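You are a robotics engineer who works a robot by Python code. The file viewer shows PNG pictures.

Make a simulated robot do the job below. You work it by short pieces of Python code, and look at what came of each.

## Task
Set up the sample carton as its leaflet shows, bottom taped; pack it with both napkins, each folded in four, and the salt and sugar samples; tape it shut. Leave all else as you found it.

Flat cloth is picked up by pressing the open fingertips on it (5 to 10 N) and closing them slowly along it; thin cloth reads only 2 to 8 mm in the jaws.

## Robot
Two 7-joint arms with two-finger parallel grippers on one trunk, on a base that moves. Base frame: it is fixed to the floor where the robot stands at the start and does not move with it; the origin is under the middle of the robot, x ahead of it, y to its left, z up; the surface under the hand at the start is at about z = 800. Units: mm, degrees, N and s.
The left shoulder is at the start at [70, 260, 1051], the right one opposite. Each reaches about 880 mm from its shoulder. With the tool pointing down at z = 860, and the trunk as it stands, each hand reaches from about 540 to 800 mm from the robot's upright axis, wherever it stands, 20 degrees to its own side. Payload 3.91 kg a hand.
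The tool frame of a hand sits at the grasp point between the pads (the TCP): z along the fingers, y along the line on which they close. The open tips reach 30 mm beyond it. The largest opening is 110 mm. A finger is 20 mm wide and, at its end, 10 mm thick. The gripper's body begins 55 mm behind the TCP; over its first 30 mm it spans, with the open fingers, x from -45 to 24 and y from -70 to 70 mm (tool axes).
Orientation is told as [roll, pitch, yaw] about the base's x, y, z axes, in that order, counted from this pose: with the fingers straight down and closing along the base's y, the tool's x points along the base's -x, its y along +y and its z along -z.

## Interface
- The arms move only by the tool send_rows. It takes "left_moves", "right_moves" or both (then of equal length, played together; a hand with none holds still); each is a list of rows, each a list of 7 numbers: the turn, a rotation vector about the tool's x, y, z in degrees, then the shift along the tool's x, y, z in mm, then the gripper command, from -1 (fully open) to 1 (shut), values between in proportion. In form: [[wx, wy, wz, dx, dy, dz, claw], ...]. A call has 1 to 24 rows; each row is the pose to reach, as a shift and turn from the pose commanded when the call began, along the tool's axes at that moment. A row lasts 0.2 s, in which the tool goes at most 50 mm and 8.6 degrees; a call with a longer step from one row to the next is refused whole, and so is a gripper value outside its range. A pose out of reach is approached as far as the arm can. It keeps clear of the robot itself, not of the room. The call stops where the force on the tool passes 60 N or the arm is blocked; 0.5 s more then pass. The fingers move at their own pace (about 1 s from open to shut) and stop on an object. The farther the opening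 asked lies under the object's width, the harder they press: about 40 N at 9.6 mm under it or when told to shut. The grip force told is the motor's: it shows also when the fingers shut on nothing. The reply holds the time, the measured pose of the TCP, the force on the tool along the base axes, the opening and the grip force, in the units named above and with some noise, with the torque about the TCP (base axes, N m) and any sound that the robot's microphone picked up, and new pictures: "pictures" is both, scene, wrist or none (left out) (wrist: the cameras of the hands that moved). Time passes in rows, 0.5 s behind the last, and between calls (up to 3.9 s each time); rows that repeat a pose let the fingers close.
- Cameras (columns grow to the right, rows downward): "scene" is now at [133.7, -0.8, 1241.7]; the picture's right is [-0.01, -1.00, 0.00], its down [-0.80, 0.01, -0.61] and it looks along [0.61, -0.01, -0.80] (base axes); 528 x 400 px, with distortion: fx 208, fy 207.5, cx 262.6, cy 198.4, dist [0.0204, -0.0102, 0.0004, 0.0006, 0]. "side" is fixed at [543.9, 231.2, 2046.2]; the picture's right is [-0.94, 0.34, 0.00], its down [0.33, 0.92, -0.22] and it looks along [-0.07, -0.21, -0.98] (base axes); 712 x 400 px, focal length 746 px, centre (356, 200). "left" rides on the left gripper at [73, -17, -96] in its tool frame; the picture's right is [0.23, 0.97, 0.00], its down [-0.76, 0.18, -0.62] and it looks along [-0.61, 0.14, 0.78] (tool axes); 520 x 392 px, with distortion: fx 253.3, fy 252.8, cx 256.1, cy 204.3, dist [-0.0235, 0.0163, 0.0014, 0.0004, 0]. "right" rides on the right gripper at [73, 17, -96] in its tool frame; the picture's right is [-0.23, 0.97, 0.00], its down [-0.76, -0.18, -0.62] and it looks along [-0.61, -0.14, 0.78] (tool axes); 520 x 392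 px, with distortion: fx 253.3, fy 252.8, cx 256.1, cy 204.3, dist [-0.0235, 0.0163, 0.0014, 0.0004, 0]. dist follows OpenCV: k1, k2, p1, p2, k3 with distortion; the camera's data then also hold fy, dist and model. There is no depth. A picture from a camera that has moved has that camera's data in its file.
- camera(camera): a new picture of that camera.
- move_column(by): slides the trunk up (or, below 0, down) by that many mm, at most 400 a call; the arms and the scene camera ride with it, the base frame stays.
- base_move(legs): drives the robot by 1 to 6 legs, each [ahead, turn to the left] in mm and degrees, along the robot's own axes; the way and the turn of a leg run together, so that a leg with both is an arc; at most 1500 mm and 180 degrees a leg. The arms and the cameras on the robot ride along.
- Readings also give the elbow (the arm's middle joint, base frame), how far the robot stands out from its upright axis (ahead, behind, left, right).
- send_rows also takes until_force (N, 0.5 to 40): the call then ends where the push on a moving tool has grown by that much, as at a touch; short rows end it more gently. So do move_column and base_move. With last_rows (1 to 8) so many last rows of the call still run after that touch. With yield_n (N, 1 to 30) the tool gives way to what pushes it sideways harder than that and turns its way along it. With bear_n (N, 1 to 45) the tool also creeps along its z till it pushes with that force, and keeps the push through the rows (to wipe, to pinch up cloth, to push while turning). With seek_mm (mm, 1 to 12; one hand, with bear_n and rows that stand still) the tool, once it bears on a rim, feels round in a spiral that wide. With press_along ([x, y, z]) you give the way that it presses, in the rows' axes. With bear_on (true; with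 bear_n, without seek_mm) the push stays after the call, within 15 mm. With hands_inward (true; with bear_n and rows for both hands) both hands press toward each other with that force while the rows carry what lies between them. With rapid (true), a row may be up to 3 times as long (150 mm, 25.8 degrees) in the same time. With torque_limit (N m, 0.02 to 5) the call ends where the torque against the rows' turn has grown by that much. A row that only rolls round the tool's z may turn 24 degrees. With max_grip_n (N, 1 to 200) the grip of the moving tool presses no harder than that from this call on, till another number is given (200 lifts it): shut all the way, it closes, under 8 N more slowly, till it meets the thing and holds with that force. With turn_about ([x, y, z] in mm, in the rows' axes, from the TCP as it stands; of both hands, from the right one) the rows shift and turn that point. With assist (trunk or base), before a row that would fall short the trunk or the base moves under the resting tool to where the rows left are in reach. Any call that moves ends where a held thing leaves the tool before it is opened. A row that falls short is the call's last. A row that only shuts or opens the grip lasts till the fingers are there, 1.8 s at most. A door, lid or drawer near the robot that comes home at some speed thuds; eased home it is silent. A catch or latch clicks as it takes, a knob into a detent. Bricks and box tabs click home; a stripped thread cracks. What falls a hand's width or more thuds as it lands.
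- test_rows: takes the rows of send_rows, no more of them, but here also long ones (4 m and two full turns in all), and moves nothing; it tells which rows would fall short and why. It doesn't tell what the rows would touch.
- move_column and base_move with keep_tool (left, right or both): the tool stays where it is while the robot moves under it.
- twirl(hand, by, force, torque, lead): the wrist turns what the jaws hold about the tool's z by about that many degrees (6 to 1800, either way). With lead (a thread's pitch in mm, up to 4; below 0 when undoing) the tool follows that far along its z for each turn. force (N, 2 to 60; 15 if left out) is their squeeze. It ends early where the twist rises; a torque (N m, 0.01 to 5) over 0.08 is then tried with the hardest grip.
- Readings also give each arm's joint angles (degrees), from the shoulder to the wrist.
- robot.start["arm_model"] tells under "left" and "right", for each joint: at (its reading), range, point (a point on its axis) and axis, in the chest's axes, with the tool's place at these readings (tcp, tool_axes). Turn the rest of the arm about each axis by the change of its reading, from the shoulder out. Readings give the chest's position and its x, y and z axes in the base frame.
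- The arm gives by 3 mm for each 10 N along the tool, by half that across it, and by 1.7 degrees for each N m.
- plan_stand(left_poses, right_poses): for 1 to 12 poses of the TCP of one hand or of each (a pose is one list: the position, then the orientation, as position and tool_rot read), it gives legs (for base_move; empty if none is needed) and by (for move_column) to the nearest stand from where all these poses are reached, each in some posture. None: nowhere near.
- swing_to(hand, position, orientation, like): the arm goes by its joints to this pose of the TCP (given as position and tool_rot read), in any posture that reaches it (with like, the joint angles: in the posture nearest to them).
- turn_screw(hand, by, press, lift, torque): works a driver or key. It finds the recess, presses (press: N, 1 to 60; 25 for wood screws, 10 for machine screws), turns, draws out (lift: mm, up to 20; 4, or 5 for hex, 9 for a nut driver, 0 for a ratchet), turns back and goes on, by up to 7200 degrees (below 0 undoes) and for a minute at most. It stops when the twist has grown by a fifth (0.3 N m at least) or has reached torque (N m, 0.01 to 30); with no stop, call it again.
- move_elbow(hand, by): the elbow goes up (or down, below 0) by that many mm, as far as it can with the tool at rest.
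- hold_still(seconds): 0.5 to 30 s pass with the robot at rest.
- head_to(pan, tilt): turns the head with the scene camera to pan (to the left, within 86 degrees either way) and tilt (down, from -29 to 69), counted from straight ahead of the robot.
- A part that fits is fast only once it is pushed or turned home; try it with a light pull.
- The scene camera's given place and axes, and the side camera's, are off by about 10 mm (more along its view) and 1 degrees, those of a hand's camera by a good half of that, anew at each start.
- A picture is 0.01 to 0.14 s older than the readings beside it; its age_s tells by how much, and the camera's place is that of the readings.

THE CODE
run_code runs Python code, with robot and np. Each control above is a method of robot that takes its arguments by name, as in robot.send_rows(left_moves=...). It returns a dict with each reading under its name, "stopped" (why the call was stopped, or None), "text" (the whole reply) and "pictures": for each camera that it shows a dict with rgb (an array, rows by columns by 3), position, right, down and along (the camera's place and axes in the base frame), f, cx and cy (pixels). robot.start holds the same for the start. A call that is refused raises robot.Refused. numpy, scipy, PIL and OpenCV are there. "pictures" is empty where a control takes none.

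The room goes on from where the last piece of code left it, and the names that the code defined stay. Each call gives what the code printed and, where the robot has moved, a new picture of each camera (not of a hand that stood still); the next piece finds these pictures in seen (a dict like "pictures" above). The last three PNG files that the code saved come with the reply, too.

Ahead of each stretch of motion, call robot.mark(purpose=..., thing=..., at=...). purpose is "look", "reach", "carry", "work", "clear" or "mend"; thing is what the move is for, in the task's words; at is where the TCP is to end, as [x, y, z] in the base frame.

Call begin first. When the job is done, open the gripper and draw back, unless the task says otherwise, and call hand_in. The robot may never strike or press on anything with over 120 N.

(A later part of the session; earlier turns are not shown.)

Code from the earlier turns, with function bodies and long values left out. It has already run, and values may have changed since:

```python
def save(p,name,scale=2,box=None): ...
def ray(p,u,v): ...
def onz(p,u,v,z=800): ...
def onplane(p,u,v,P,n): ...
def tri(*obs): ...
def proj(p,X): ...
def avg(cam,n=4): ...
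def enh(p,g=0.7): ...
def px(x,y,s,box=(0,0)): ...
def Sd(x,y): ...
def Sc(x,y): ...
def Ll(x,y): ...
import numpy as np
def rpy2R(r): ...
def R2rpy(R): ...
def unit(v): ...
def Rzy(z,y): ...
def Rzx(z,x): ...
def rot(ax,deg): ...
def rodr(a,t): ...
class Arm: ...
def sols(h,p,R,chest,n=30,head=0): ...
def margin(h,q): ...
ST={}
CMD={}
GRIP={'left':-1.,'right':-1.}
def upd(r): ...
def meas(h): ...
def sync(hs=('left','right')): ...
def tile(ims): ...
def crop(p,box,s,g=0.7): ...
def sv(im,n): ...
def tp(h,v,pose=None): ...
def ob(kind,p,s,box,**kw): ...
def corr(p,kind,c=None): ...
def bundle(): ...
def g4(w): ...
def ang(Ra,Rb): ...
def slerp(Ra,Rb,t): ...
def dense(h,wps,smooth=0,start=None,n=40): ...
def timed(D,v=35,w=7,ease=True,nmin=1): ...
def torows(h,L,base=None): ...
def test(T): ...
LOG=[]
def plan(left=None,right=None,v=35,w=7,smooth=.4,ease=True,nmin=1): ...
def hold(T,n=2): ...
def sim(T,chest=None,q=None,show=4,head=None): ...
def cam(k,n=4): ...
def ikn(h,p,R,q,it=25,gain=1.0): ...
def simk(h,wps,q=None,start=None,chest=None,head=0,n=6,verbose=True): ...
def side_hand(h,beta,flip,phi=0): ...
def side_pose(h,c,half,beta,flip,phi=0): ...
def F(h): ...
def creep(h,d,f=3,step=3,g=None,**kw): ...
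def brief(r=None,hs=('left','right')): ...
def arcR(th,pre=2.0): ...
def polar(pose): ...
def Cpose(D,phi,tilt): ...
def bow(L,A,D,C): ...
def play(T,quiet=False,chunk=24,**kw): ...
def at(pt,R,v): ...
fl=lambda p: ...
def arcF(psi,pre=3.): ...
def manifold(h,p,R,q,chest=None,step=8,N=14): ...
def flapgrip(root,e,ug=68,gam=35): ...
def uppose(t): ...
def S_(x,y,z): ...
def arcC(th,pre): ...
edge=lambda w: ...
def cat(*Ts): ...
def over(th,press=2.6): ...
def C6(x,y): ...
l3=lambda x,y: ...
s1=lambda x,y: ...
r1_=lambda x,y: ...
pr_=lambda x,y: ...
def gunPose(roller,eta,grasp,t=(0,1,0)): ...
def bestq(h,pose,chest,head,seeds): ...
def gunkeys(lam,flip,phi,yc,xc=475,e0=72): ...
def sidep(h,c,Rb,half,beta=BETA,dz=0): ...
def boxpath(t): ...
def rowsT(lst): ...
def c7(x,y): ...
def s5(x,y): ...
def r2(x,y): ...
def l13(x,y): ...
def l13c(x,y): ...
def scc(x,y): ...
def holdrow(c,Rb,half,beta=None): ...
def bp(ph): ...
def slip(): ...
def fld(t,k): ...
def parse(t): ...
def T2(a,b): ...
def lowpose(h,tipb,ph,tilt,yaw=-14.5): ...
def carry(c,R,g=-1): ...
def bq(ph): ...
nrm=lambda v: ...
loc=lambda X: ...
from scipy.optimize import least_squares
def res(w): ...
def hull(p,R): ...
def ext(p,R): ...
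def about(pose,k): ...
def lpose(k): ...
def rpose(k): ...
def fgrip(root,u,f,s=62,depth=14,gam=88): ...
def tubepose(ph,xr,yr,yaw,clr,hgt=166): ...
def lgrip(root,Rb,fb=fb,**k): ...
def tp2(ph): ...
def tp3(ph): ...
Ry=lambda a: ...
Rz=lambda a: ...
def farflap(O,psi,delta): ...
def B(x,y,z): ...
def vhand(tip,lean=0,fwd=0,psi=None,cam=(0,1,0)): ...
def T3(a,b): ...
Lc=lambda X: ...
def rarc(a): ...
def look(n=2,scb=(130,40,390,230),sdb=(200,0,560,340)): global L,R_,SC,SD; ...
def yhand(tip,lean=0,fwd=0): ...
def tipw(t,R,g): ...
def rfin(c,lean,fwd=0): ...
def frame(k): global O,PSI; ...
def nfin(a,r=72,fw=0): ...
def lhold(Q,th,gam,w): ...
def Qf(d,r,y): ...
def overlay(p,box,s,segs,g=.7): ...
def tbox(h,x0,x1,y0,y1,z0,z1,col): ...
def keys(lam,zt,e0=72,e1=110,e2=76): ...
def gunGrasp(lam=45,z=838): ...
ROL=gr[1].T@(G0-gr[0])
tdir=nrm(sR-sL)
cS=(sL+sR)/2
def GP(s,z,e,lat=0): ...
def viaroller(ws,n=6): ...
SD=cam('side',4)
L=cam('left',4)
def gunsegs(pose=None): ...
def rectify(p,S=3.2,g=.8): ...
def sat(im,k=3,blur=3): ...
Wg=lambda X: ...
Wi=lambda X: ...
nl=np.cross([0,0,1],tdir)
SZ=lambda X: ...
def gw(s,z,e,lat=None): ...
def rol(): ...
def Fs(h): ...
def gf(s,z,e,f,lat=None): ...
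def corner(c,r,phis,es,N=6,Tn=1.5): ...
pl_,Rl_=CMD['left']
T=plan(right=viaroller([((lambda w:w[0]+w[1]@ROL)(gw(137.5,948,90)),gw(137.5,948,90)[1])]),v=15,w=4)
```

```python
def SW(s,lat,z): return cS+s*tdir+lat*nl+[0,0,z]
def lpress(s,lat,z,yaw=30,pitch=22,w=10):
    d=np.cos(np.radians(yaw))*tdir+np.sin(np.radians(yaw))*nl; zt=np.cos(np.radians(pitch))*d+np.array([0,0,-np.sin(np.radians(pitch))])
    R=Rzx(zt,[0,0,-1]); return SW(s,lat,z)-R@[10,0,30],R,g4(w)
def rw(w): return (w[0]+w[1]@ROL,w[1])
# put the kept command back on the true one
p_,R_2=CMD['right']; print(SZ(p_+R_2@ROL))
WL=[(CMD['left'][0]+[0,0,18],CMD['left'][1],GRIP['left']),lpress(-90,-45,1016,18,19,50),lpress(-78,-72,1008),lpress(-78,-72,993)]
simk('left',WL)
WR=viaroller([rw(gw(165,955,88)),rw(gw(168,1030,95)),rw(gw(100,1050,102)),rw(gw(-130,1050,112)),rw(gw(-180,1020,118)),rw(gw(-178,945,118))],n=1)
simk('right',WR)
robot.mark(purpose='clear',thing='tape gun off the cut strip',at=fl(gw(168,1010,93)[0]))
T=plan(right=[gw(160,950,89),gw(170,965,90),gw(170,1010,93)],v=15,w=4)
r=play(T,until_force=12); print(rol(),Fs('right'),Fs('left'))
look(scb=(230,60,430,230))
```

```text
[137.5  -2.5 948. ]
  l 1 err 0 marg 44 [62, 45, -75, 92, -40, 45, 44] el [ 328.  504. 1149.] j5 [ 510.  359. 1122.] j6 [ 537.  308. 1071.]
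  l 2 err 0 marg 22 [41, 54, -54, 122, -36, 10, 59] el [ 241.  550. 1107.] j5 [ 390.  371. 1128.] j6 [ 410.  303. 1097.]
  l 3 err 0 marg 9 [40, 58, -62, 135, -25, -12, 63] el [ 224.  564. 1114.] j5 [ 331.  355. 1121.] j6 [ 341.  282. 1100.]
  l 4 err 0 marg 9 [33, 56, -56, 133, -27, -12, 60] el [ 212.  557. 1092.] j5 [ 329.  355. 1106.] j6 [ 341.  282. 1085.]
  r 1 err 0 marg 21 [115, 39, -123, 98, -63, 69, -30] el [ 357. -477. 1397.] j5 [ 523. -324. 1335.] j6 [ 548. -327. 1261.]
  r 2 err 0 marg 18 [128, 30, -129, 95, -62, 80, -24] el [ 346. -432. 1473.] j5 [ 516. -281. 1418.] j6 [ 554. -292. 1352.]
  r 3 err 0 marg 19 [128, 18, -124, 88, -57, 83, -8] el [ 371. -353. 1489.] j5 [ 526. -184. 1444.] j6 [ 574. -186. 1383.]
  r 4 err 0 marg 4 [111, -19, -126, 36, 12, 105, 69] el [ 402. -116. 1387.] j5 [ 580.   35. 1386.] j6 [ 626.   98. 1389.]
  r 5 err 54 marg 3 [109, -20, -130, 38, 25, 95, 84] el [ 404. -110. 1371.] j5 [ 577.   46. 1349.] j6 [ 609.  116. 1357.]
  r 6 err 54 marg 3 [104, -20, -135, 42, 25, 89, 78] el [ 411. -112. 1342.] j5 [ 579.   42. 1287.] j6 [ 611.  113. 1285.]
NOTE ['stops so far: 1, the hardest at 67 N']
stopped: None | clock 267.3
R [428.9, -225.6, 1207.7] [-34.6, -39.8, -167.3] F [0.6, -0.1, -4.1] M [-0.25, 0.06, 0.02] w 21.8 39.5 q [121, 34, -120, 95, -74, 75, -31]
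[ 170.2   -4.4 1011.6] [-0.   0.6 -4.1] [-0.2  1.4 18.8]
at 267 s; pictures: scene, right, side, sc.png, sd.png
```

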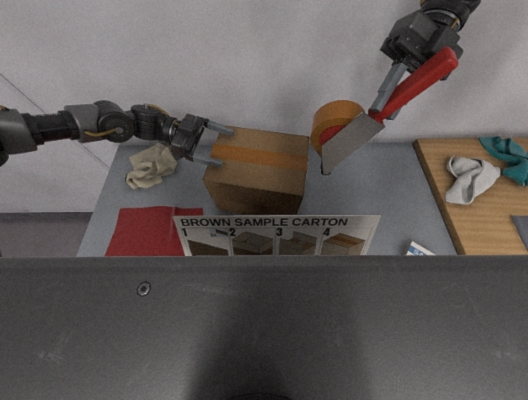

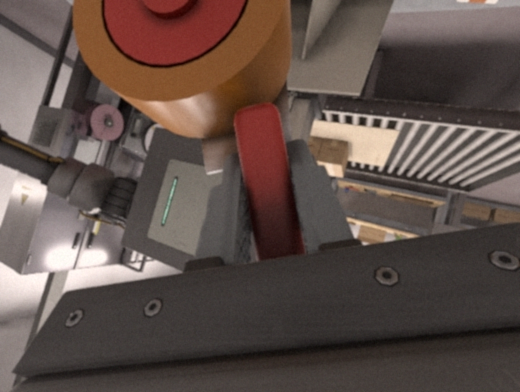

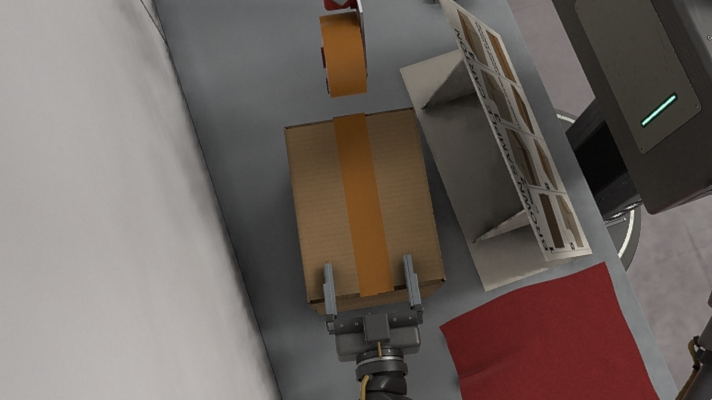

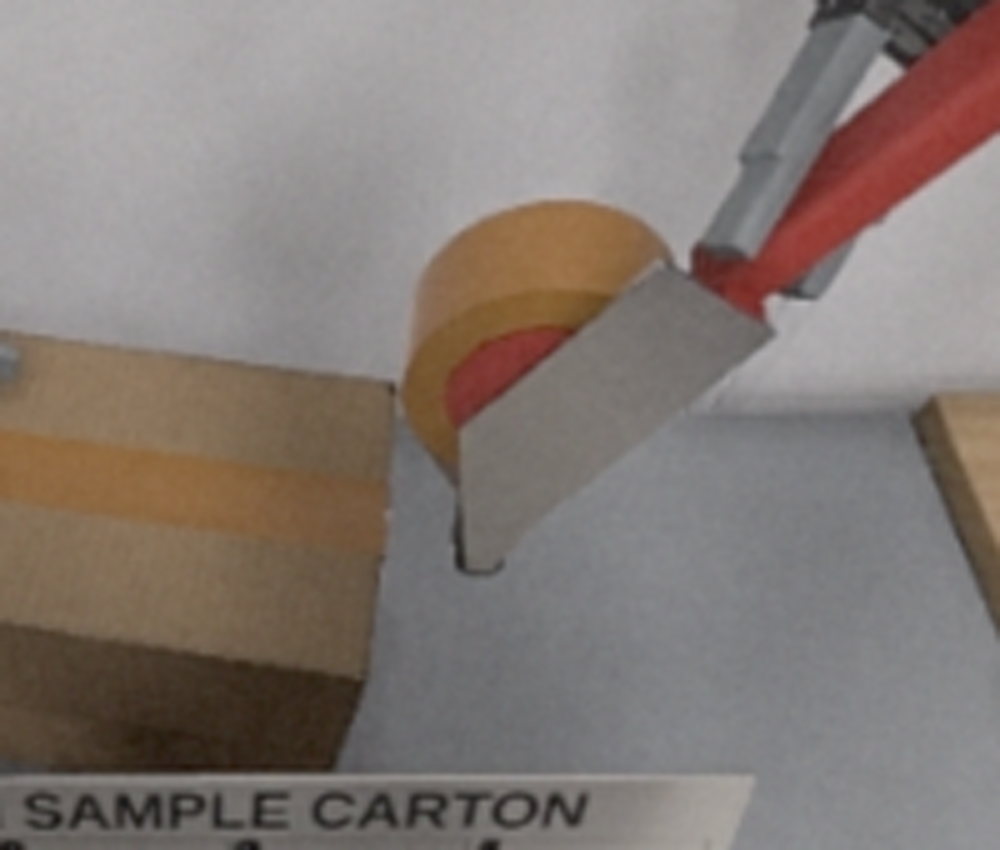

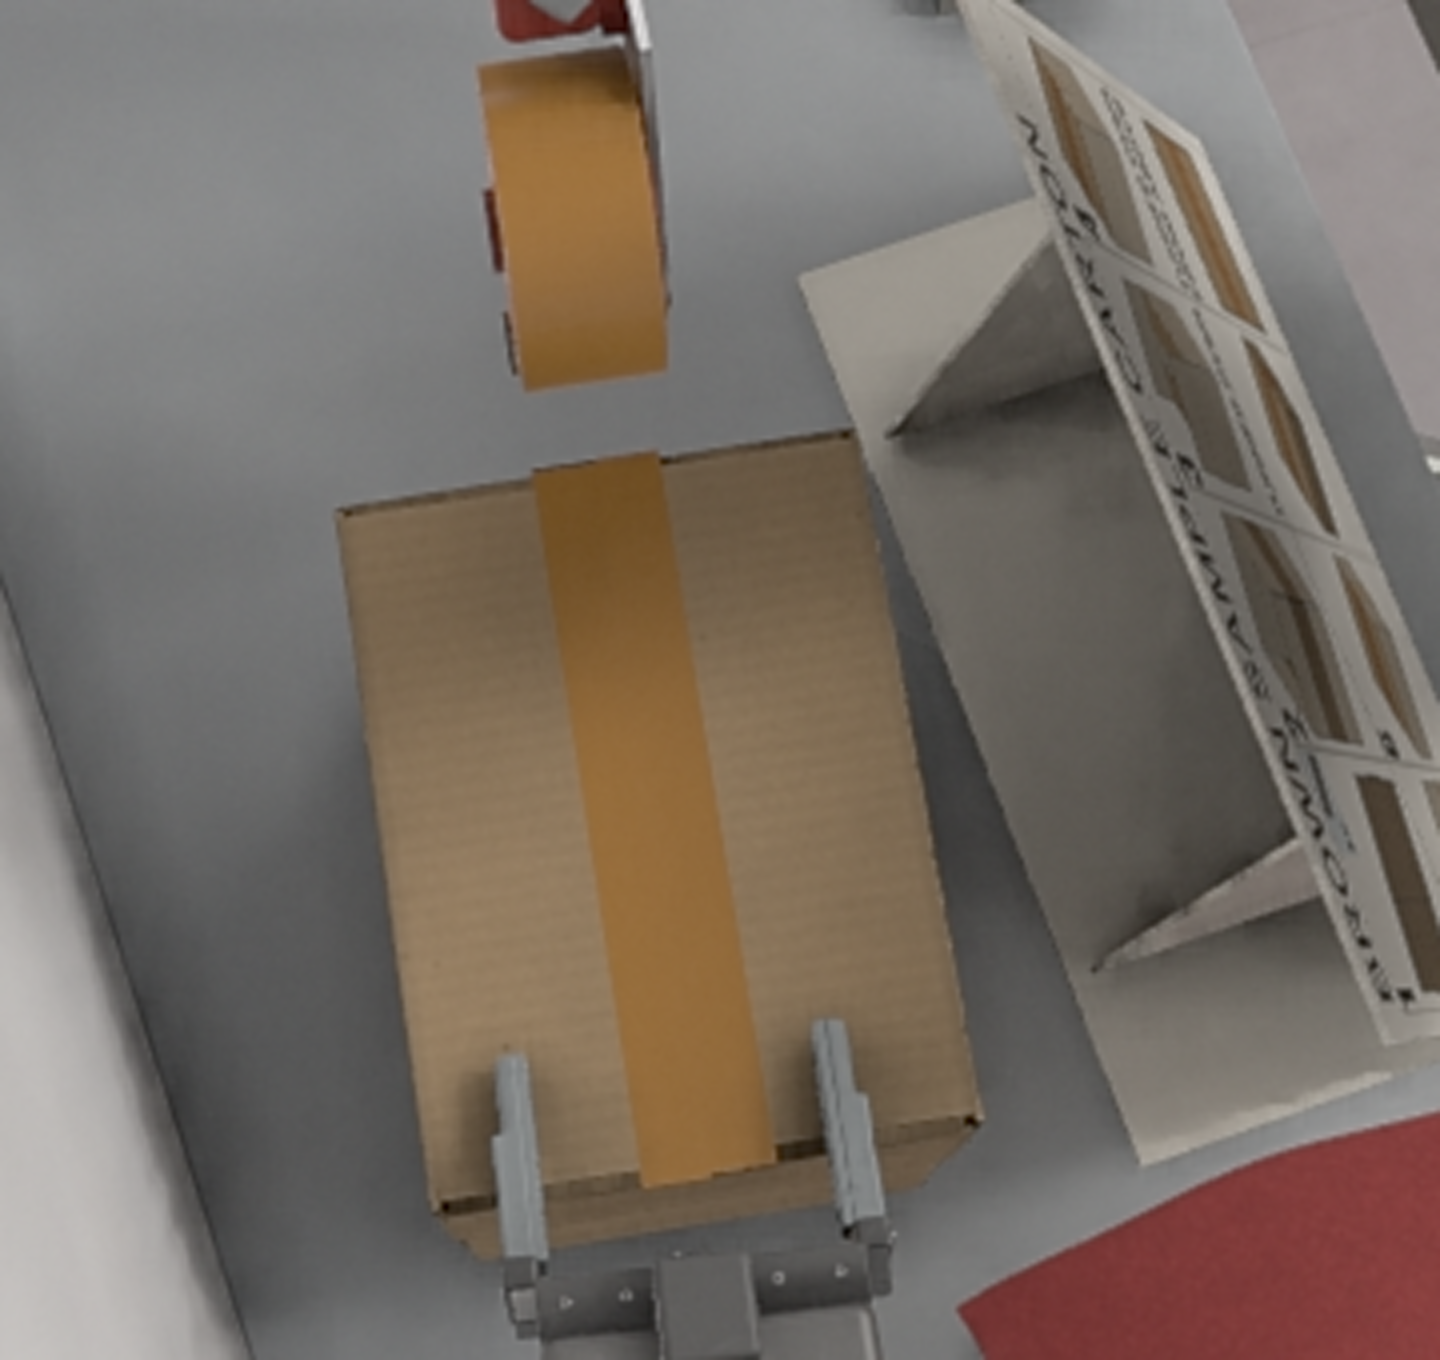

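```python
for x,y in((335,510),(855,431),(434,1216),(984,1122)):
    print(SZ(onz(SD,*px(x,y,4,(200,0)),997)))
print({h:[j['range'] for j in robot.start['arm_model'][h]['joints']] if 'joints' in robot.start['arm_model'][h] else robot.start['arm_model'][h] for h in ['right']})
q0=np.array(ST['right_joint angles'])
sd_=[q0,np.array([104,-15,-135,42,25,89,78.]),np.array([100,-5,-110,60,-50,80,0.]),np.array([80,0,-90,60,-50,70,0.]),np.array([60,0,-70,70,-80,50,0.])]
for dy in (0,-50,-100):
  for cz in (1130,1200,1279,1350,1420):
    out=[]
    for s,z,e in((-170,1020,112),(-166,945,112),(-153,945,112),(-153,1000,112)):
        w=gw(s,z,e); m,q=bestq('right',(w[0]+[0,dy,0],w[1]),np.array([0,0,cz]),0,sd_); out.append(round(m))
    print(dy,cz,out,np.round(q))
w=gw(-166,945,112)
print(robot.test_rows(right_moves=torows('right',[gw(170,1050,100),gw(0,1050,108),gw(-166,1050,112),w]))['text'])
```

```text
[122.1  95.2 997. ]
[120.7 -99.9 997. ]
[-140.7   97.4  997. ]
[-139.7  -98.7  997. ]
{'right': {'at': [130.31, 24.8, -89.24, 130.83, -77.27, 38.92, -159.25], 'range': [[-66.0, 170.0], [-23.0, 147.0], [-147.0, 147.0], [2.0, 144.0], [-84.0, 84.0], [-115.0, 115.0], [-172.0, 172.0]], 'point': [[69.8, -187.8, 0.1], [69.8, -260.2, 0.1], [148.4, -307.8, 66.7], [341.4, -390.8, 231.0], [313.6, -159.2, 210.9], [359.1, -141.8, 150.6], [359.1, -141.8, 95.6]], 'axis': [[0.0, -1.0, 0.0], [0.647, 0.0, -0.7625], [0.6922, -0.4195, 0.5873], [-0.6512, -0.0121, 0.7588], [0.7272, 0.2761, 0.6285], [-0.3553, 0.9347, 0.0005], [0.0001, 0.0005, -1.0]], 'slides': [False, False, False, False, False, False, False], 'tcp': [359.1, -141.7, -39.4], 'tool_axes': [[-1.0, -0.0011, -0.0001], [-0.0011, 1.0, 0.0005], [0.0001, 0.0005, -1.0]]}}
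0 1130 [-38, -23, -15, -22] [ 116.  -20. -116.   27.   11.  112.   77.]
0 1200 [-26, -18, -9, -14] [ 111.  -20. -122.   31.   18.  107.   78.]
0 1279 [-21, -19, -11, -9] [ 108.  -20. -130.   38.   13.   98.   67.]
0 1350 [-22, -26, -18, -12] [ 104.  -20. -136.   42.   11.   91.   60.]
0 1420 [-28, -35, -27, -19] [  99.  -20. -139.   44.    6.   85.   52.]
-50 1130 [-18, 5, 7, -6] [ 120.  -16. -121.   35.   -0.  112.   62.]
-50 1200 [3, 7, 9, 9] [ 115.  -14. -125.   41.   12.  106.   69.]
-50 1279 [6, 6, 7, 9] [ 111.  -14. -132.   48.   12.   96.   63.]
-50 1350 [5, 3, 5, 7] [ 108.  -16. -137.   50.    1.   90.   48.]
-50 1420 [3, -8, -2, 4] [ 101.  -19. -140.   47.   -8.   87.   37.]
-100 1130 [-8, 10, 12, 4] [ 120.   -8. -120.   44.   10.  111.   70.]
-100 1200 [9, 13, 14, 13] [ 118.   -6. -127.   53.   17.  102.   71.]
-100 1279 [13, 11, 12, 14] [ 117.   -9. -133.   59.   -9.   93.   40.]
-100 1350 [11, 9, 10, 12] [ 111.  -11. -135.   59.  -22.   87.   26.]
-100 1420 [8, 5, 7, 9] [ 104.  -14. -137.   56.  -28.   83.   17.]
right hand would fall short: row 3, 4 (row 3: the arm would meet the robot's body; short by 52.0 mm and 1.0 degrees; no clear posture reaches the last pose from here; it does with the base 100.0 mm ahead and 0.0 to the left; it does with the tool turned by [6.0, -11.0, -9.0] degrees about the base axes; with assist the robot looks for a place from which the rows are in reach)
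at 267 s; pictures: scene, side
```

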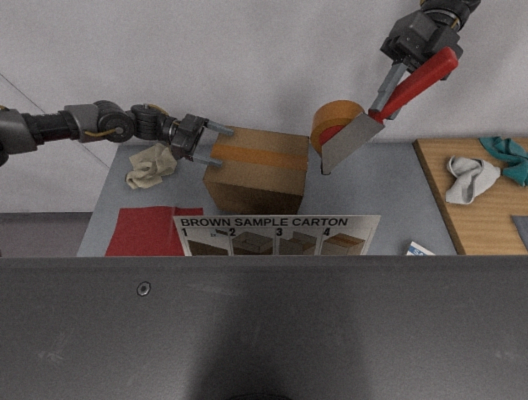

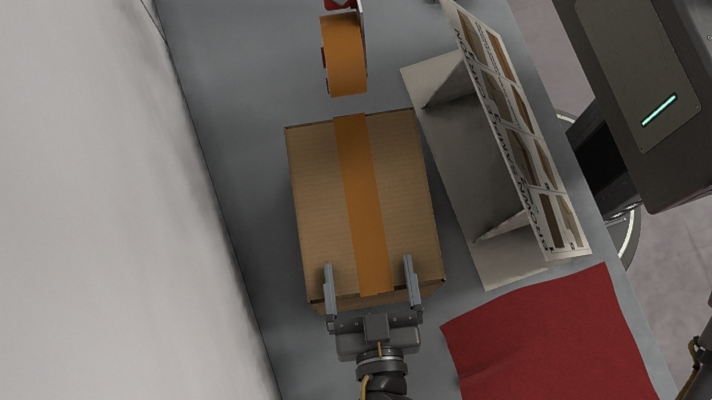

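```python
for x,y in((800,275),(1140,1165)): print(onz(SD,*px(x,y,4,(200,0)),802).round())
cS_old=cS.copy(); t_old=tdir.copy()
def setbox(c,yaw):
    global cS,tdir,nl
    cS=np.array([c[0],c[1],0.]); tdir=Rz(yaw)@[0,-1.,0]; nl=np.cross([0,0,1],tdir)
for c,yaw in(((450,-115),-10.4),((460,-120),-5),((465,-140),-5)):
    setbox(c,yaw)
    W_=[gw(100,1050,100),gw(-100,1050,108),gw(-165,1030,112),gw(-160,945,112),gw(-143,945,112),gw(-143,1000,110),gw(-100,1010,105),gw(50,1010,92),gw(125,1007,72),gw(143,990,66),gw(143,930,66),gw(143,930,84)]
    print(c,yaw,robot.test_rows(right_moves=torows('right',W_))['text'][:400]); simk('right',W_)
cS,tdir=cS_old,t_old; nl=np.cross([0,0,1],tdir)
```

```text
[ 305. -236.  802.]
[311. 183. 802.]
(450, -115) -10.4 right hand would fall short: row 9, 10, 11 (row 9: joint 3, 5 at its end (1 is at the shoulder); short by 13.0 mm and 2.0 degrees; another posture of the arm reaches the last pose; with assist the robot looks for a place from which the rows are in reach)
  r 1 err 0 marg 3 [134, 21, -144, 90, -80, 89, -50] el [ 343. -381. 1512.] j5 [ 531. -266. 1434.] j6 [ 556. -316. 1380.]
  r 2 err 0 marg 8 [126, 3, -128, 75, -38, 89, 13] el [ 386. -256. 1487.] j5 [ 544.  -90. 1438.] j6 [ 601.  -73. 1388.]
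  r 3 err 0 marg 16 [120, -7, -131, 63, -9, 93, 43] el [ 400. -194. 1450.] j5 [ 564.  -34. 1400.] j6 [ 617.   14. 1369.]
  r 4 err 0 marg 14 [114, -9, -131, 63, -33, 86, 18] el [ 414. -176. 1411.] j5 [ 563.  -11. 1337.] j6 [ 616.    9. 1284.]
  r 5 err 0 marg 14 [115, -7, -130, 66, -38, 84, 13] el [ 415. -189. 1415.] j5 [ 562.  -23. 1340.] j6 [ 613.   -8. 1284.]
  r 6 err 0 marg 16 [120, -4, -129, 68, -34, 87, 17] el [ 404. -208. 1449.] j5 [ 556.  -41. 1389.] j6 [ 611.  -19. 1339.]
  r 7 err 0 marg 20 [120, 6, -122, 77, -52, 82, 0] el [ 404. -272. 1456.] j5 [ 549.  -96. 1406.] j6 [ 598.  -91. 1346.]
  r 8 err 0 marg 18 [125, 33, -129, 95, -63, 78, -28] el [ 350. -446. 1453.] j5 [ 523. -299. 1394.] j6 [ 557. -311. 1326.]
  r 9 err 9 marg 3 [125, 45, -144, 90, -81, 83, -77] el [ 313. -516. 1417.] j5 [ 518. -443. 1330.] j6 [ 517. -481. 1263.]
  r 10 err 21 marg 3 [120, 50, -144, 88, -81, 81, -85] el [ 302. -540. 1387.] j5 [ 508. -484. 1292.] j6 [ 500. -520. 1224.]
  r 11 err 19 marg 3 [111, 47, -144, 82, -81, 80, -92] el [ 330. -527. 1350.] j5 [ 525. -484. 1228.] j6 [ 508. -523. 1163.]
  r 12 err 7 marg 3 [120, 42, -143, 91, -71, 75, -61] el [ 337. -498. 1403.] j5 [ 527. -412. 1296.] j6 [ 533. -445. 1226.]
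(460, -120) -5 right hand would fall short: row 1, 2, 9, 10, 11, 12 (row 1: joint 3 at its end (1 is at the shoulder); short by 23.0 mm and 3.0 degrees; the last pose is in reach with the trunk moved by -50.0 mm; with assist the robot looks for a place from which the rows are in reach)
  r 1 err 21 marg 3 [133, 20, -144, 87, -81, 86, -55] el [ 349. -372. 1509.] j5 [ 540. -260. 1433.] j6 [ 564. -311. 1381.]
  r 2 err 14 marg 3 [127, 1, -133, 74, -27, 94, 15] el [ 382. -243. 1492.] j5 [ 548.  -88. 1433.] j6 [ 606.  -64. 1388.]
  r 3 err 0 marg 13 [120, -8, -133, 62, 3, 96, 49] el [ 401. -189. 1447.] j5 [ 567.  -33. 1393.] j6 [ 614.   24. 1369.]
  r 4 err 0 marg 11 [115, -11, -136, 64, -23, 88, 21] el [ 410. -169. 1416.] j5 [ 561.  -10. 1333.] j6 [ 613.   19. 1284.]
  r 5 err 0 marg 12 [116, -10, -135, 66, -32, 87, 13] el [ 410. -176. 1421.] j5 [ 559.  -16. 1338.] j6 [ 612.    2. 1284.]
  r 6 err 0 marg 13 [121, -6, -133, 68, -24, 91, 20] el [ 400. -199. 1454.] j5 [ 556.  -38. 1385.] j6 [ 611.  -10. 1339.]
  r 7 err 0 marg 15 [123, 2, -130, 76, -45, 87, -3] el [ 397. -250. 1468.] j5 [ 552.  -87. 1402.] j6 [ 605.  -82. 1346.]
  r 8 err 0 marg 4 [128, 22, -143, 88, -61, 87, -42] el [ 366. -386. 1479.] j5 [ 550. -274. 1388.] j6 [ 585. -305. 1326.]
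  r 9 err 34 marg 3 [123, 41, -144, 85, -81, 83, -81] el [ 331. -497. 1418.] j5 [ 538. -431. 1333.] j6 [ 538. -473. 1267.]
  r 10 err 46 marg 3 [119, 46, -144, 82, -81, 81, -89] el [ 323. -519. 1390.] j5 [ 532. -471. 1296.] j6 [ 525. -511. 1230.]
  r 11 err 44 marg 3 [110, 43, -144, 77, -81, 80, -95] el [ 348. -507. 1352.] j5 [ 548. -471. 1236.] j6 [ 532. -513. 1172.]
  r 12 err 32 marg 3 [116, 35, -144, 82, -81, 76, -76] el [ 366. -464. 1398.] j5 [ 562. -392. 1292.] j6 [ 559. -438. 1229.]
(465, -140) -5 right hand would fall short: row 1, 2, 8, 9, 10, 11, 12 (row 1: joint 3 at its end (1 is at the shoulder); short by 36.0 mm and 4.0 degrees; another posture of the arm reaches the last pose; with assist the robot looks for a place from which the rows are in reach)
  r 1 err 29 marg 3 [134, 22, -144, 87, -81, 84, -55] el [ 343. -389. 1507.] j5 [ 538. -280. 1435.] j6 [ 561. -331. 1381.]
  r 2 err 20 marg 3 [128, 2, -136, 75, -23, 94, 16] el [ 380. -254. 1495.] j5 [ 552. -109. 1431.] j6 [ 611.  -84. 1388.]
  r 3 err 0 marg 11 [121, -6, -135, 64, 2, 96, 46] el [ 400. -201. 1453.] j5 [ 570.  -51. 1395.] j6 [ 619.    4. 1369.]
  r 4 err 0 marg 10 [116, -9, -137, 65, -26, 88, 16] el [ 411. -178. 1420.] j5 [ 565.  -24. 1335.] j6 [ 619.   -1. 1284.]
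  r 5 err 0 marg 10 [117, -8, -137, 67, -32, 88, 11] el [ 411. -188. 1426.] j5 [ 564.  -34. 1338.] j6 [ 617.  -18. 1284.]
  r 6 err 0 marg 11 [122, -5, -135, 69, -26, 91, 17] el [ 399. -209. 1458.] j5 [ 560.  -54. 1386.] j6 [ 616.  -30. 1339.]
  r 7 err 0 marg 12 [124, 3, -133, 76, -44, 89, -4] el [ 395. -259. 1472.] j5 [ 556. -104. 1401.] j6 [ 610. -102. 1346.]
  r 8 err 6 marg 3 [126, 21, -144, 83, -81, 87, -64] el [ 376. -377. 1469.] j5 [ 567. -274. 1382.] j6 [ 584. -326. 1327.]
  r 9 err 46 marg 3 [123, 43, -144, 84, -81, 81, -81] el [ 322. -507. 1416.] j5 [ 534. -448. 1335.] j6 [ 533. -489. 1269.]
  r 10 err 58 marg 3 [119, 48, -144, 81, -81, 80, -89] el [ 315. -528. 1388.] j5 [ 528. -488. 1299.] j6 [ 520. -526. 1232.]
  r 11 err 56 marg 3 [110, 45, -144, 76, -81, 78, -95] el [ 340. -516. 1352.] j5 [ 544. -488. 1239.] j6 [ 528. -529. 1175.]
  r 12 err 43 marg 3 [117, 37, -144, 81, -81, 74, -77] el [ 358. -476. 1397.] j5 [ 558. -410. 1295.] j6 [ 554. -455. 1232.]
at 267 s; pictures: scene, side
```

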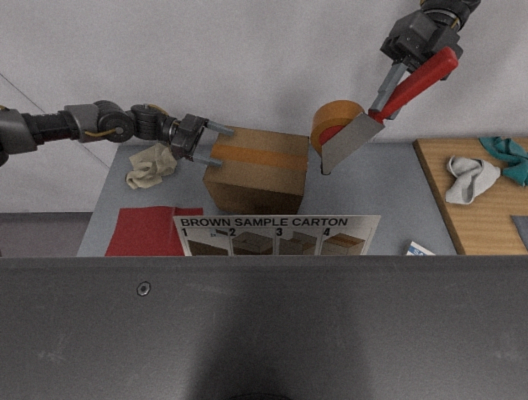

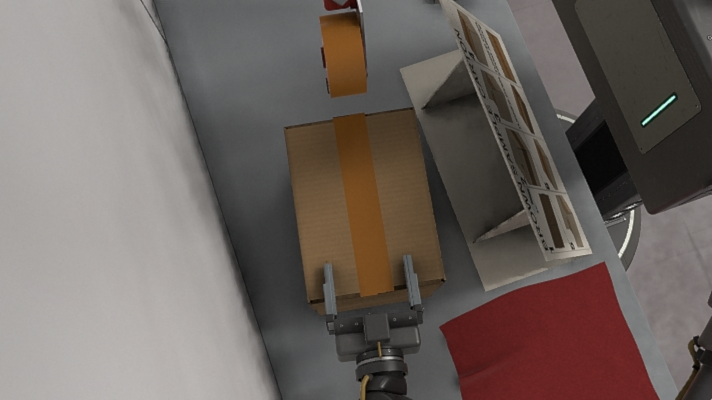

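```python
def margins(h,W_,q,chest,head=0,it=10):
    Rc=rot([0,0,1],head); out=[]
    for w in W_:
        for _ in range(2): q,e=ikn(h,Rc.T@(w[0]-chest),Rc.T@w[1],q,it=it)
        out.append(round(margin(h,q)) if e<1 else -round(e))
    return out
for yaw in(-10.4,-16):
  for c in((452,-60),(450,-80),(447,-100)):
    setbox(c,yaw)
    W_=[gw(-100,1040,105),gw(-165,1030,111),gw(-160,945,112),gw(-143,945,112),gw(-100,1010,105),gw(50,1010,92),gw(125,1007,72),gw(143,990,66),gw(143,930,66),gw(143,930,84)]
    print(yaw,c,margins('right',W_,q0,np.array([0,0,1279.])),'nearR',SW(131,-98,0).round(),robot.test_rows(right_moves=torows('right',W_))['text'][:200])
cS,tdir=cS_old,t_old; nl=np.cross([0,0,1],tdir)
```

```text
-10.4 (452, -60) [23, 11, 9, 10, 23, 25, 14, 6, 11, 17] nearR [ 332. -171.    0.] every row is in reach
-10.4 (450, -80) [25, 14, 10, 12, 25, 23, 6, -1, 4, 13] nearR [ 330. -191.    0.] every row is in reach
-10.4 (447, -100) [25, 16, 13, 14, 27, 22, 3, -11, -2, 8] nearR [ 327. -211.    0.] right hand would fall short: row 8, 9 (row 8: joint 3, 5 at its end (1 is at the shoulder); short by 24.0 mm and 3.0 degrees; another posture of the arm reaches the last pose; with assist the robot lo
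-16 (452, -60) [26, 12, 10, 12, 26, 27, 19, 17, 18, 20] nearR [ 322. -159.    0.] every row is in reach
-16 (450, -80) [28, 15, 12, 14, 28, 25, 16, 14, 16, 17] nearR [ 320. -179.    0.] every row is in reach
-16 (447, -100) [29, 17, 15, 16, 31, 24, 14, 6, 12, 15] nearR [ 317. -199.    0.] every row is in reach
at 267 s; pictures: scene, side
```

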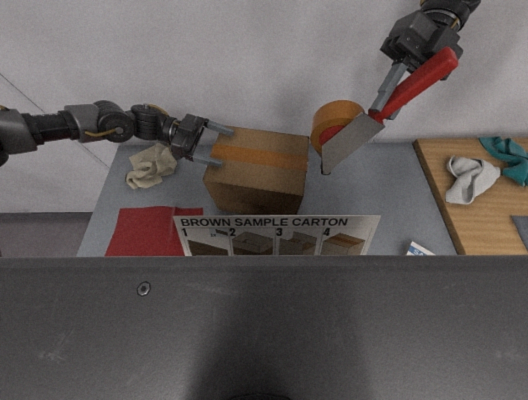

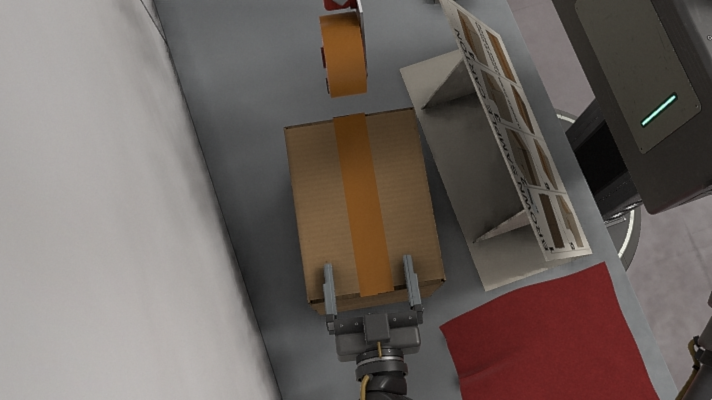

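```python
def ltip(s,lat,z,yaw=0,pitch=10,w=100):
    d=np.cos(np.radians(yaw))*tdir+np.sin(np.radians(yaw))*nl; zt=np.cos(np.radians(pitch))*d+np.array([0,0,-np.sin(np.radians(pitch))])
    R=Rzx(zt,[0,0,-1]); return SW(s,lat,z)-R@[0,0,30],R,g4(w)
WL=[(meas('left')[0]+[0,0,8],meas('left')[1],GRIP['left']),ltip(-140,2,1021),ltip(-158,-1,1005),ltip(-154,-1.5,968),ltip(-140,-1.5,962),ltip(-104,-1.5,962,-.8),ltip(-67,-1.5,962,-1.5)]
WR=[gw(170,1035,94),gw(165,1046,95),gw(150,1048,96),gw(135,1048,97),gw(120,1048,98),gw(90,1048,100),gw(60,1048,101)]
robot.mark(purpose='work',thing='carton, pushed into the tape gun\'s reach',at=fl(WL[-1][0]))
T=plan(left=WL,right=WR,v=18,w=4); sim(T,show=0); print(len(T['left']))
r=play(T,until_force=None) if False else play(T)
print(rol(),Fs('right'),Fs('left'))
look(scb=(160,60,400,230))
```

```text
left worst 0.2
right worst 0.2
14
NOTE ['stops so far: 1, the hardest at 67 N']
stopped: None | clock 271.3
L [482.5, 97.5, 965.4] [-0.6, -80.0, -101.5] F [1.2, -0.2, -0.1] M [-0.01, 0.04, -0.12] w 100.2 0.0 q [70, 41, -108, 90, -2, 46, 55]
R [455.2, -90.4, 1252.6] [-24.6, -42.5, -173.7] F [0.8, -0.1, -4.2] M [-0.21, 0.07, 0.02] w 21.8 39.9 q [123, 15, -116, 84, -66, 81, -12]
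[  60.4   -3.  1049.9] [-0.   0.8 -4.2] [-0.   1.2 -0.1]
at 271 s; pictures: scene, right, left, side, sc.png, sd.png
```

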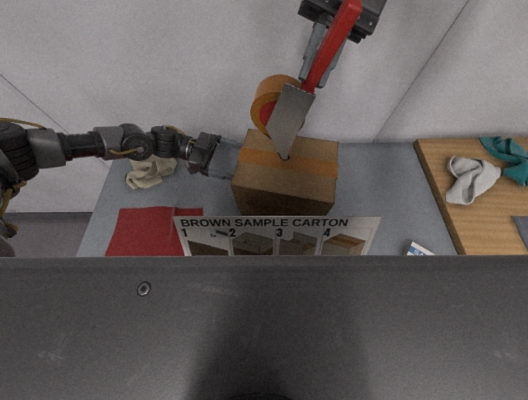

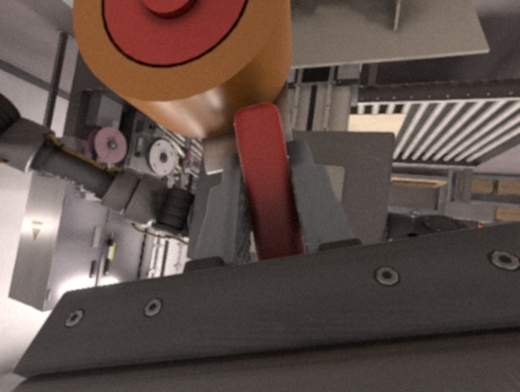

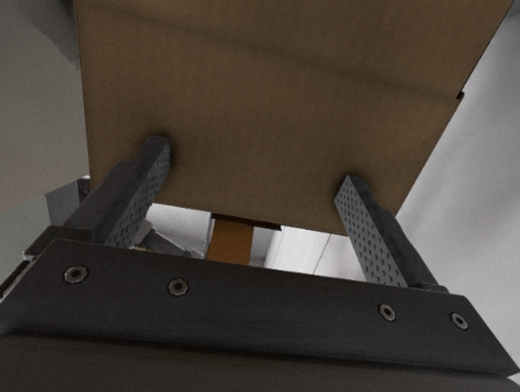

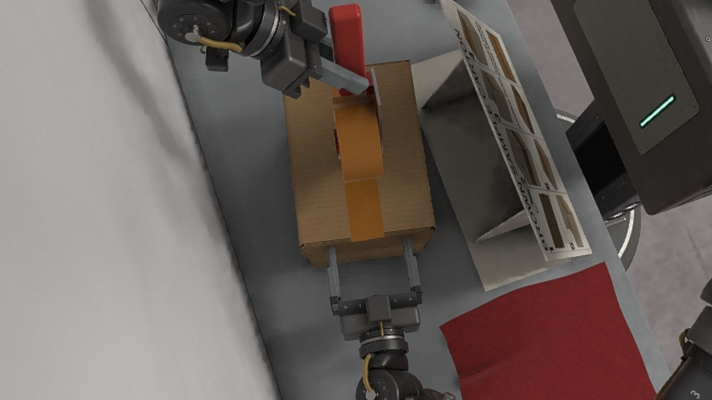

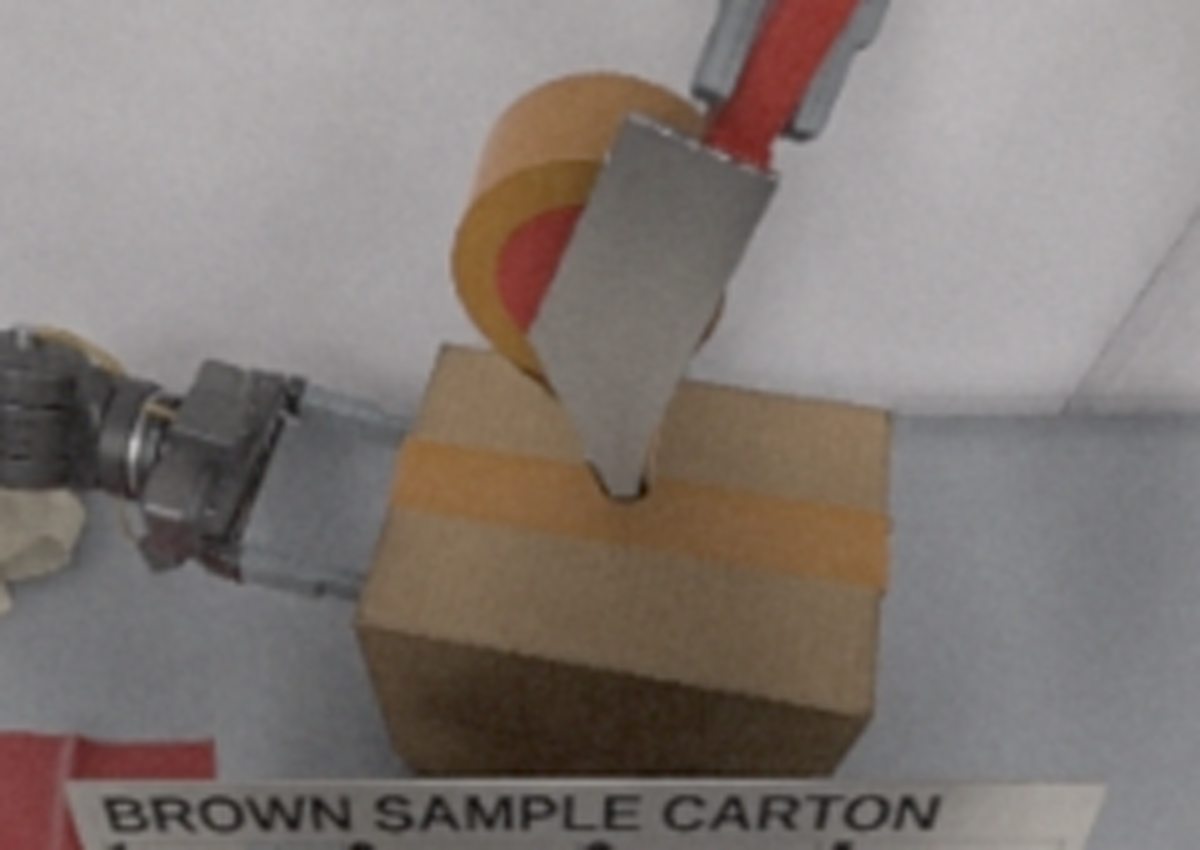

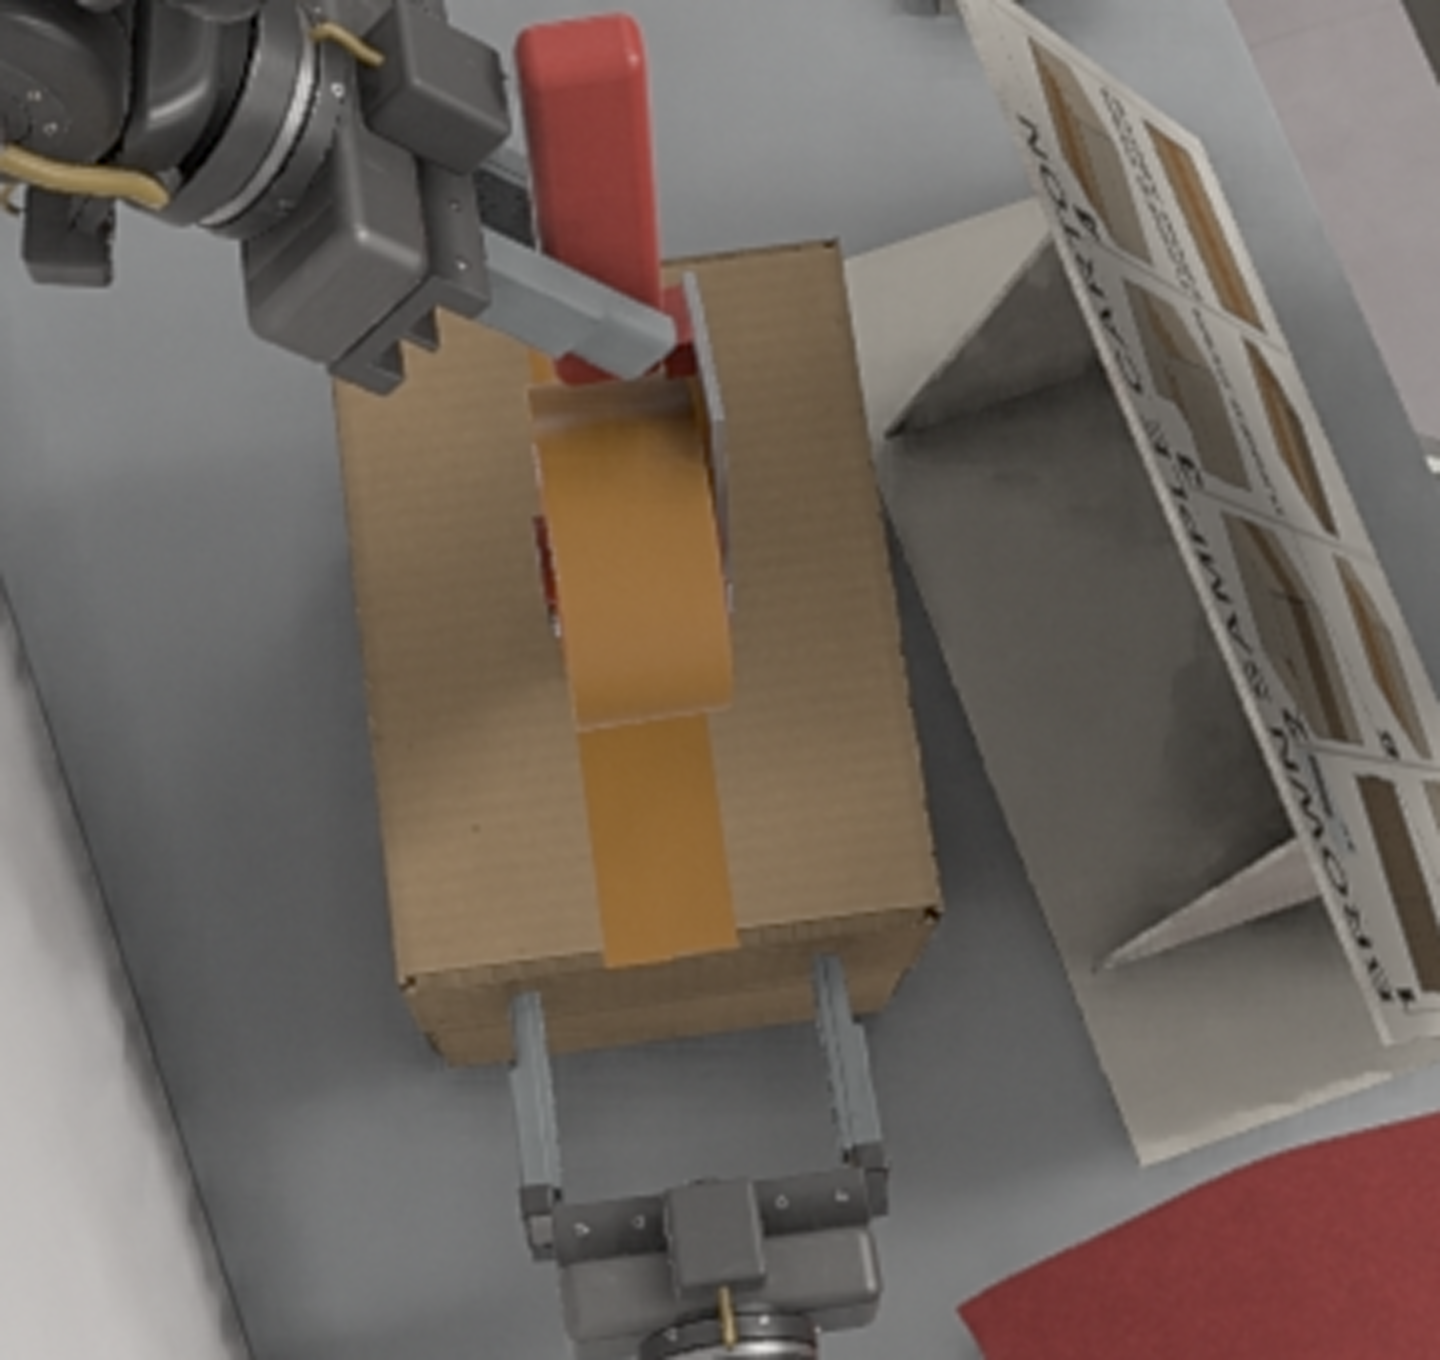

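```python
def fitbox(pts,z=997):
    # pts: dict name->(x,y) in the 4x side crop
    loc=dict(fL=(-131,97.7),nL=(-131,-97.7),fR=(131,97.7),nR=(131,-97.7))
    X={k:onz(SD,*px(*v,4,(200,0)),z) for k,v in pts.items()}
    def res(p):
        t=Rz(p[2])@[0,-1.,0]; n=np.cross([0,0,1],t)
        return np.concatenate([(np.array([p[0],p[1],0])+loc[k][0]*t+loc[k][1]*n-X[k])[:2] for k in X])
    s=least_squares(res,[cS[0],cS[1],-10]); print('box',s.x.round(1),'res',s.fun.round(1)); return s.x
bx_=fitbox(dict(nR=(837,238),nL=(943,912),fL=(399,984))); setbox(bx_[:2],bx_[2]); YAW=bx_[2]
print(SZ(tp('left',[0,50,30])),SZ(tp('left',[0,-50,30])))
ql=np.array(ST['left_joint angles'])
for yaw,pitch,s,lat in((30,22,-80,-72),(30,35,-80,-72),(35,45,-80,-72),(25,30,-90,-78),(25,40,-60,-78)):
    w=lpress(s,lat,995,yaw,pitch); H=hull(w[0],w[1]); hs=np.array([SZ(x) for x in H])
    print(yaw,pitch,'max lat',hs[:,1].max(),'minz over box',hs[(hs[:,0]>-135)&(hs[:,1]>-102)][:,2].min())
    simk('left',[ltip(-140,-20,1020,10,15,60),w])
```

```text
box [447.7 -64.9 -12.3] res [-0.1 -0.5  0.5  0.5 -0.4  0.1]
[-136.8   49.4  960.1] [-136.4  -50.6  960.3]
30 22 max lat -12.0 minz over box 995.0
  l 1 err 0 marg 34 [50, 49, -63, 110, -36, 24, 52] el [ 286.  525. 1113.] j5 [ 444.  353. 1114.] j6 [ 467.  288. 1077.]
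  l 2 err 0 marg 9 [39, 46, -63, 135, -28, -22, 62] el [ 257.  513. 1066.] j5 [ 336.  296. 1101.] j6 [ 334.  219. 1087.]
30 35 max lat -10.0 minz over box 995.0
  l 1 err 0 marg 34 [50, 49, -63, 110, -36, 24, 52] el [ 286.  525. 1113.] j5 [ 444.  353. 1114.] j6 [ 467.  288. 1077.]
  l 2 err 0 marg 7 [63, 43, -82, 137, -37, -30, 84] el [ 339.  494. 1147.] j5 [ 360.  261. 1165.] j6 [ 341.  195. 1129.]
35 45 max lat -10.6 minz over box 995.0
  l 1 err 0 marg 34 [50, 49, -63, 110, -36, 24, 52] el [ 286.  525. 1113.] j5 [ 444.  353. 1114.] j6 [ 467.  288. 1077.]
  l 2 err 0 marg 5 [81, 34, -96, 139, -45, -36, 110] el [ 398.  444. 1226.] j5 [ 363.  213. 1213.] j6 [ 337.  166. 1158.]
25 30 max lat -14.9 minz over box 995.0
  l 1 err 0 marg 34 [50, 49, -63, 110, -36, 24, 52] el [ 286.  525. 1113.] j5 [ 444.  353. 1114.] j6 [ 467.  288. 1077.]
  l 2 err 0 marg 9 [53, 47, -72, 135, -36, -19, 72] el [ 299.  516. 1117.] j5 [ 359.  292. 1143.] j6 [ 350.  221. 1114.]
25 40 max lat -13.7 minz over box 995.0
  l 1 err 0 marg 34 [50, 49, -63, 110, -36, 24, 52] el [ 286.  525. 1113.] j5 [ 444.  353. 1114.] j6 [ 467.  288. 1077.]
  l 2 err 0 marg 8 [71, 37, -86, 136, -43, -27, 92] el [ 375.  461. 1175.] j5 [ 372.  227. 1189.] j6 [ 349.  169. 1144.]
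at 271 s; pictures: none, as the robot has not moved
```

```python
WL=[ltip(-148,-6,975,2,12,90),ltip(-148,-30,1018,10,20,60),lpress(-105,-72,1016,22,32,20),lpress(-82,-76,1006,25,35,10),lpress(-80,-76,997,25,35,10),lpress(-80,-76,992,25,35,10),lpress(-80,-76,992,25,35,10)]
r0=rol(); print(r0)
WR=[gw(-22,1048,102),gw(-26,1048,103),gw(-40,1047,104),gw(-110,1042,107),gw(-162,1028,111),gw(-166,990,112),gw(-158,948,112)]
T=plan(left=WL,right=WR,v=22,w=5); sim(T,show=3); r=test(T)
if 'every row' in r['text']:
    robot.mark(purpose='reach',thing='left hand on the carton, tape gun to its left wall',at=fl(WR[-1][0]))
    r=play(T); print(rol(),Fs('right'),Fs('left'))
    look(scb=(160,60,400,230))
```

```text
[ -10.     1.6 1049.9]
l 0 0.0 [71, 43, -108, 93, -3, 45, 55] el [ 350.  494. 1172.] j5 [ 482.  343. 1051.] j6 [ 516.  287. 1010.]
l 3 0.0 [78, 51, -108, 112, -8, 25, 61] el [ 325.  535. 1216.] j5 [ 439.  354. 1121.] j6 [ 463.  291. 1083.]
l 6 0.0 [83, 50, -108, 130, -14, -4, 71] el [ 331.  532. 1235.] j5 [ 388.  316. 1166.] j6 [ 390.  248. 1130.]
l 9 0.0 [84, 45, -109, 136, -17, -20, 80] el [ 358.  505. 1238.] j5 [ 371.  279. 1177.] j6 [ 358.  212. 1141.]
l 12 0.0 [83, 42, -109, 136, -17, -23, 81] el [ 367.  493. 1233.] j5 [ 369.  267. 1173.] j6 [ 352.  201. 1136.]
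l 15 0.0 [82, 42, -109, 135, -16, -24, 79] el [ 366.  492. 1225.] j5 [ 369.  266. 1163.] j6 [ 352.  200. 1127.]
l 18 0.0 [82, 42, -109, 135, -16, -24, 79] el [ 366.  492. 1224.] j5 [ 369.  266. 1162.] j6 [ 352.  200. 1126.]
left worst 0.0
r 0 0.1 [122, 15, -114, 83, -67, 80, -10] el [ 393. -329. 1465.] j5 [ 534. -144. 1444.] j6 [ 578. -146. 1380.]
r 3 0.1 [121, 13, -112, 82, -68, 79, -7] el [ 397. -317. 1463.] j5 [ 534. -128. 1446.] j6 [ 578. -130. 1381.]
r 6 0.1 [121, 10, -113, 79, -68, 80, -7] el [ 399. -299. 1464.] j5 [ 537. -111. 1445.] j6 [ 581. -113. 1382.]
r 9 0.0 [121, 0, -118, 69, -65, 85, -6] el [ 400. -232. 1463.] j5 [ 544.  -49. 1439.] j6 [ 594.  -55. 1380.]
r 12 0.0 [121, -13, -127, 55, -58, 95, -1] el [ 391. -150. 1448.] j5 [ 550.   20. 1422.] j6 [ 609.   14. 1373.]
r 15 0.0 [115, -20, -132, 46, -49, 97, 7] el [ 393. -110. 1409.] j5 [ 556.   55. 1379.] j6 [ 619.   57. 1333.]
r 18 0.1 [111, -19, -130, 49, -50, 91, 5] el [ 404. -117. 1387.] j5 [ 560.   51. 1340.] j6 [ 617.   51. 1287.]
right worst 0.1
TEST 19 rows: every row is in reach
NOTE ['stops so far: 1, the hardest at 67 N']
stopped: None | clock 276.3
L [386.8, 46.9, 1023.5] [0.0, -56.2, -77.5] F [1.3, 0.2, 18.2] M [-0.38, 0.03, -0.13] w 10.2 0.0 q [81, 43, -108, 135, -16, -23, 79]
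R [490.1, 93.7, 1155.2] [-9.4, -44.8, 174.1] F [0.6, 0.1, -3.7] M [-0.17, 0.02, 0.01] w 21.8 39.6 q [112, -16, -129, 53, -38, 89, 16]
[-157.5   -2.7  949.8] [-0.2  0.6 -3.7] [-0.5  1.2 18.2]
at 276 s; pictures: scene, right, left, side, sc.png, sd.png
```

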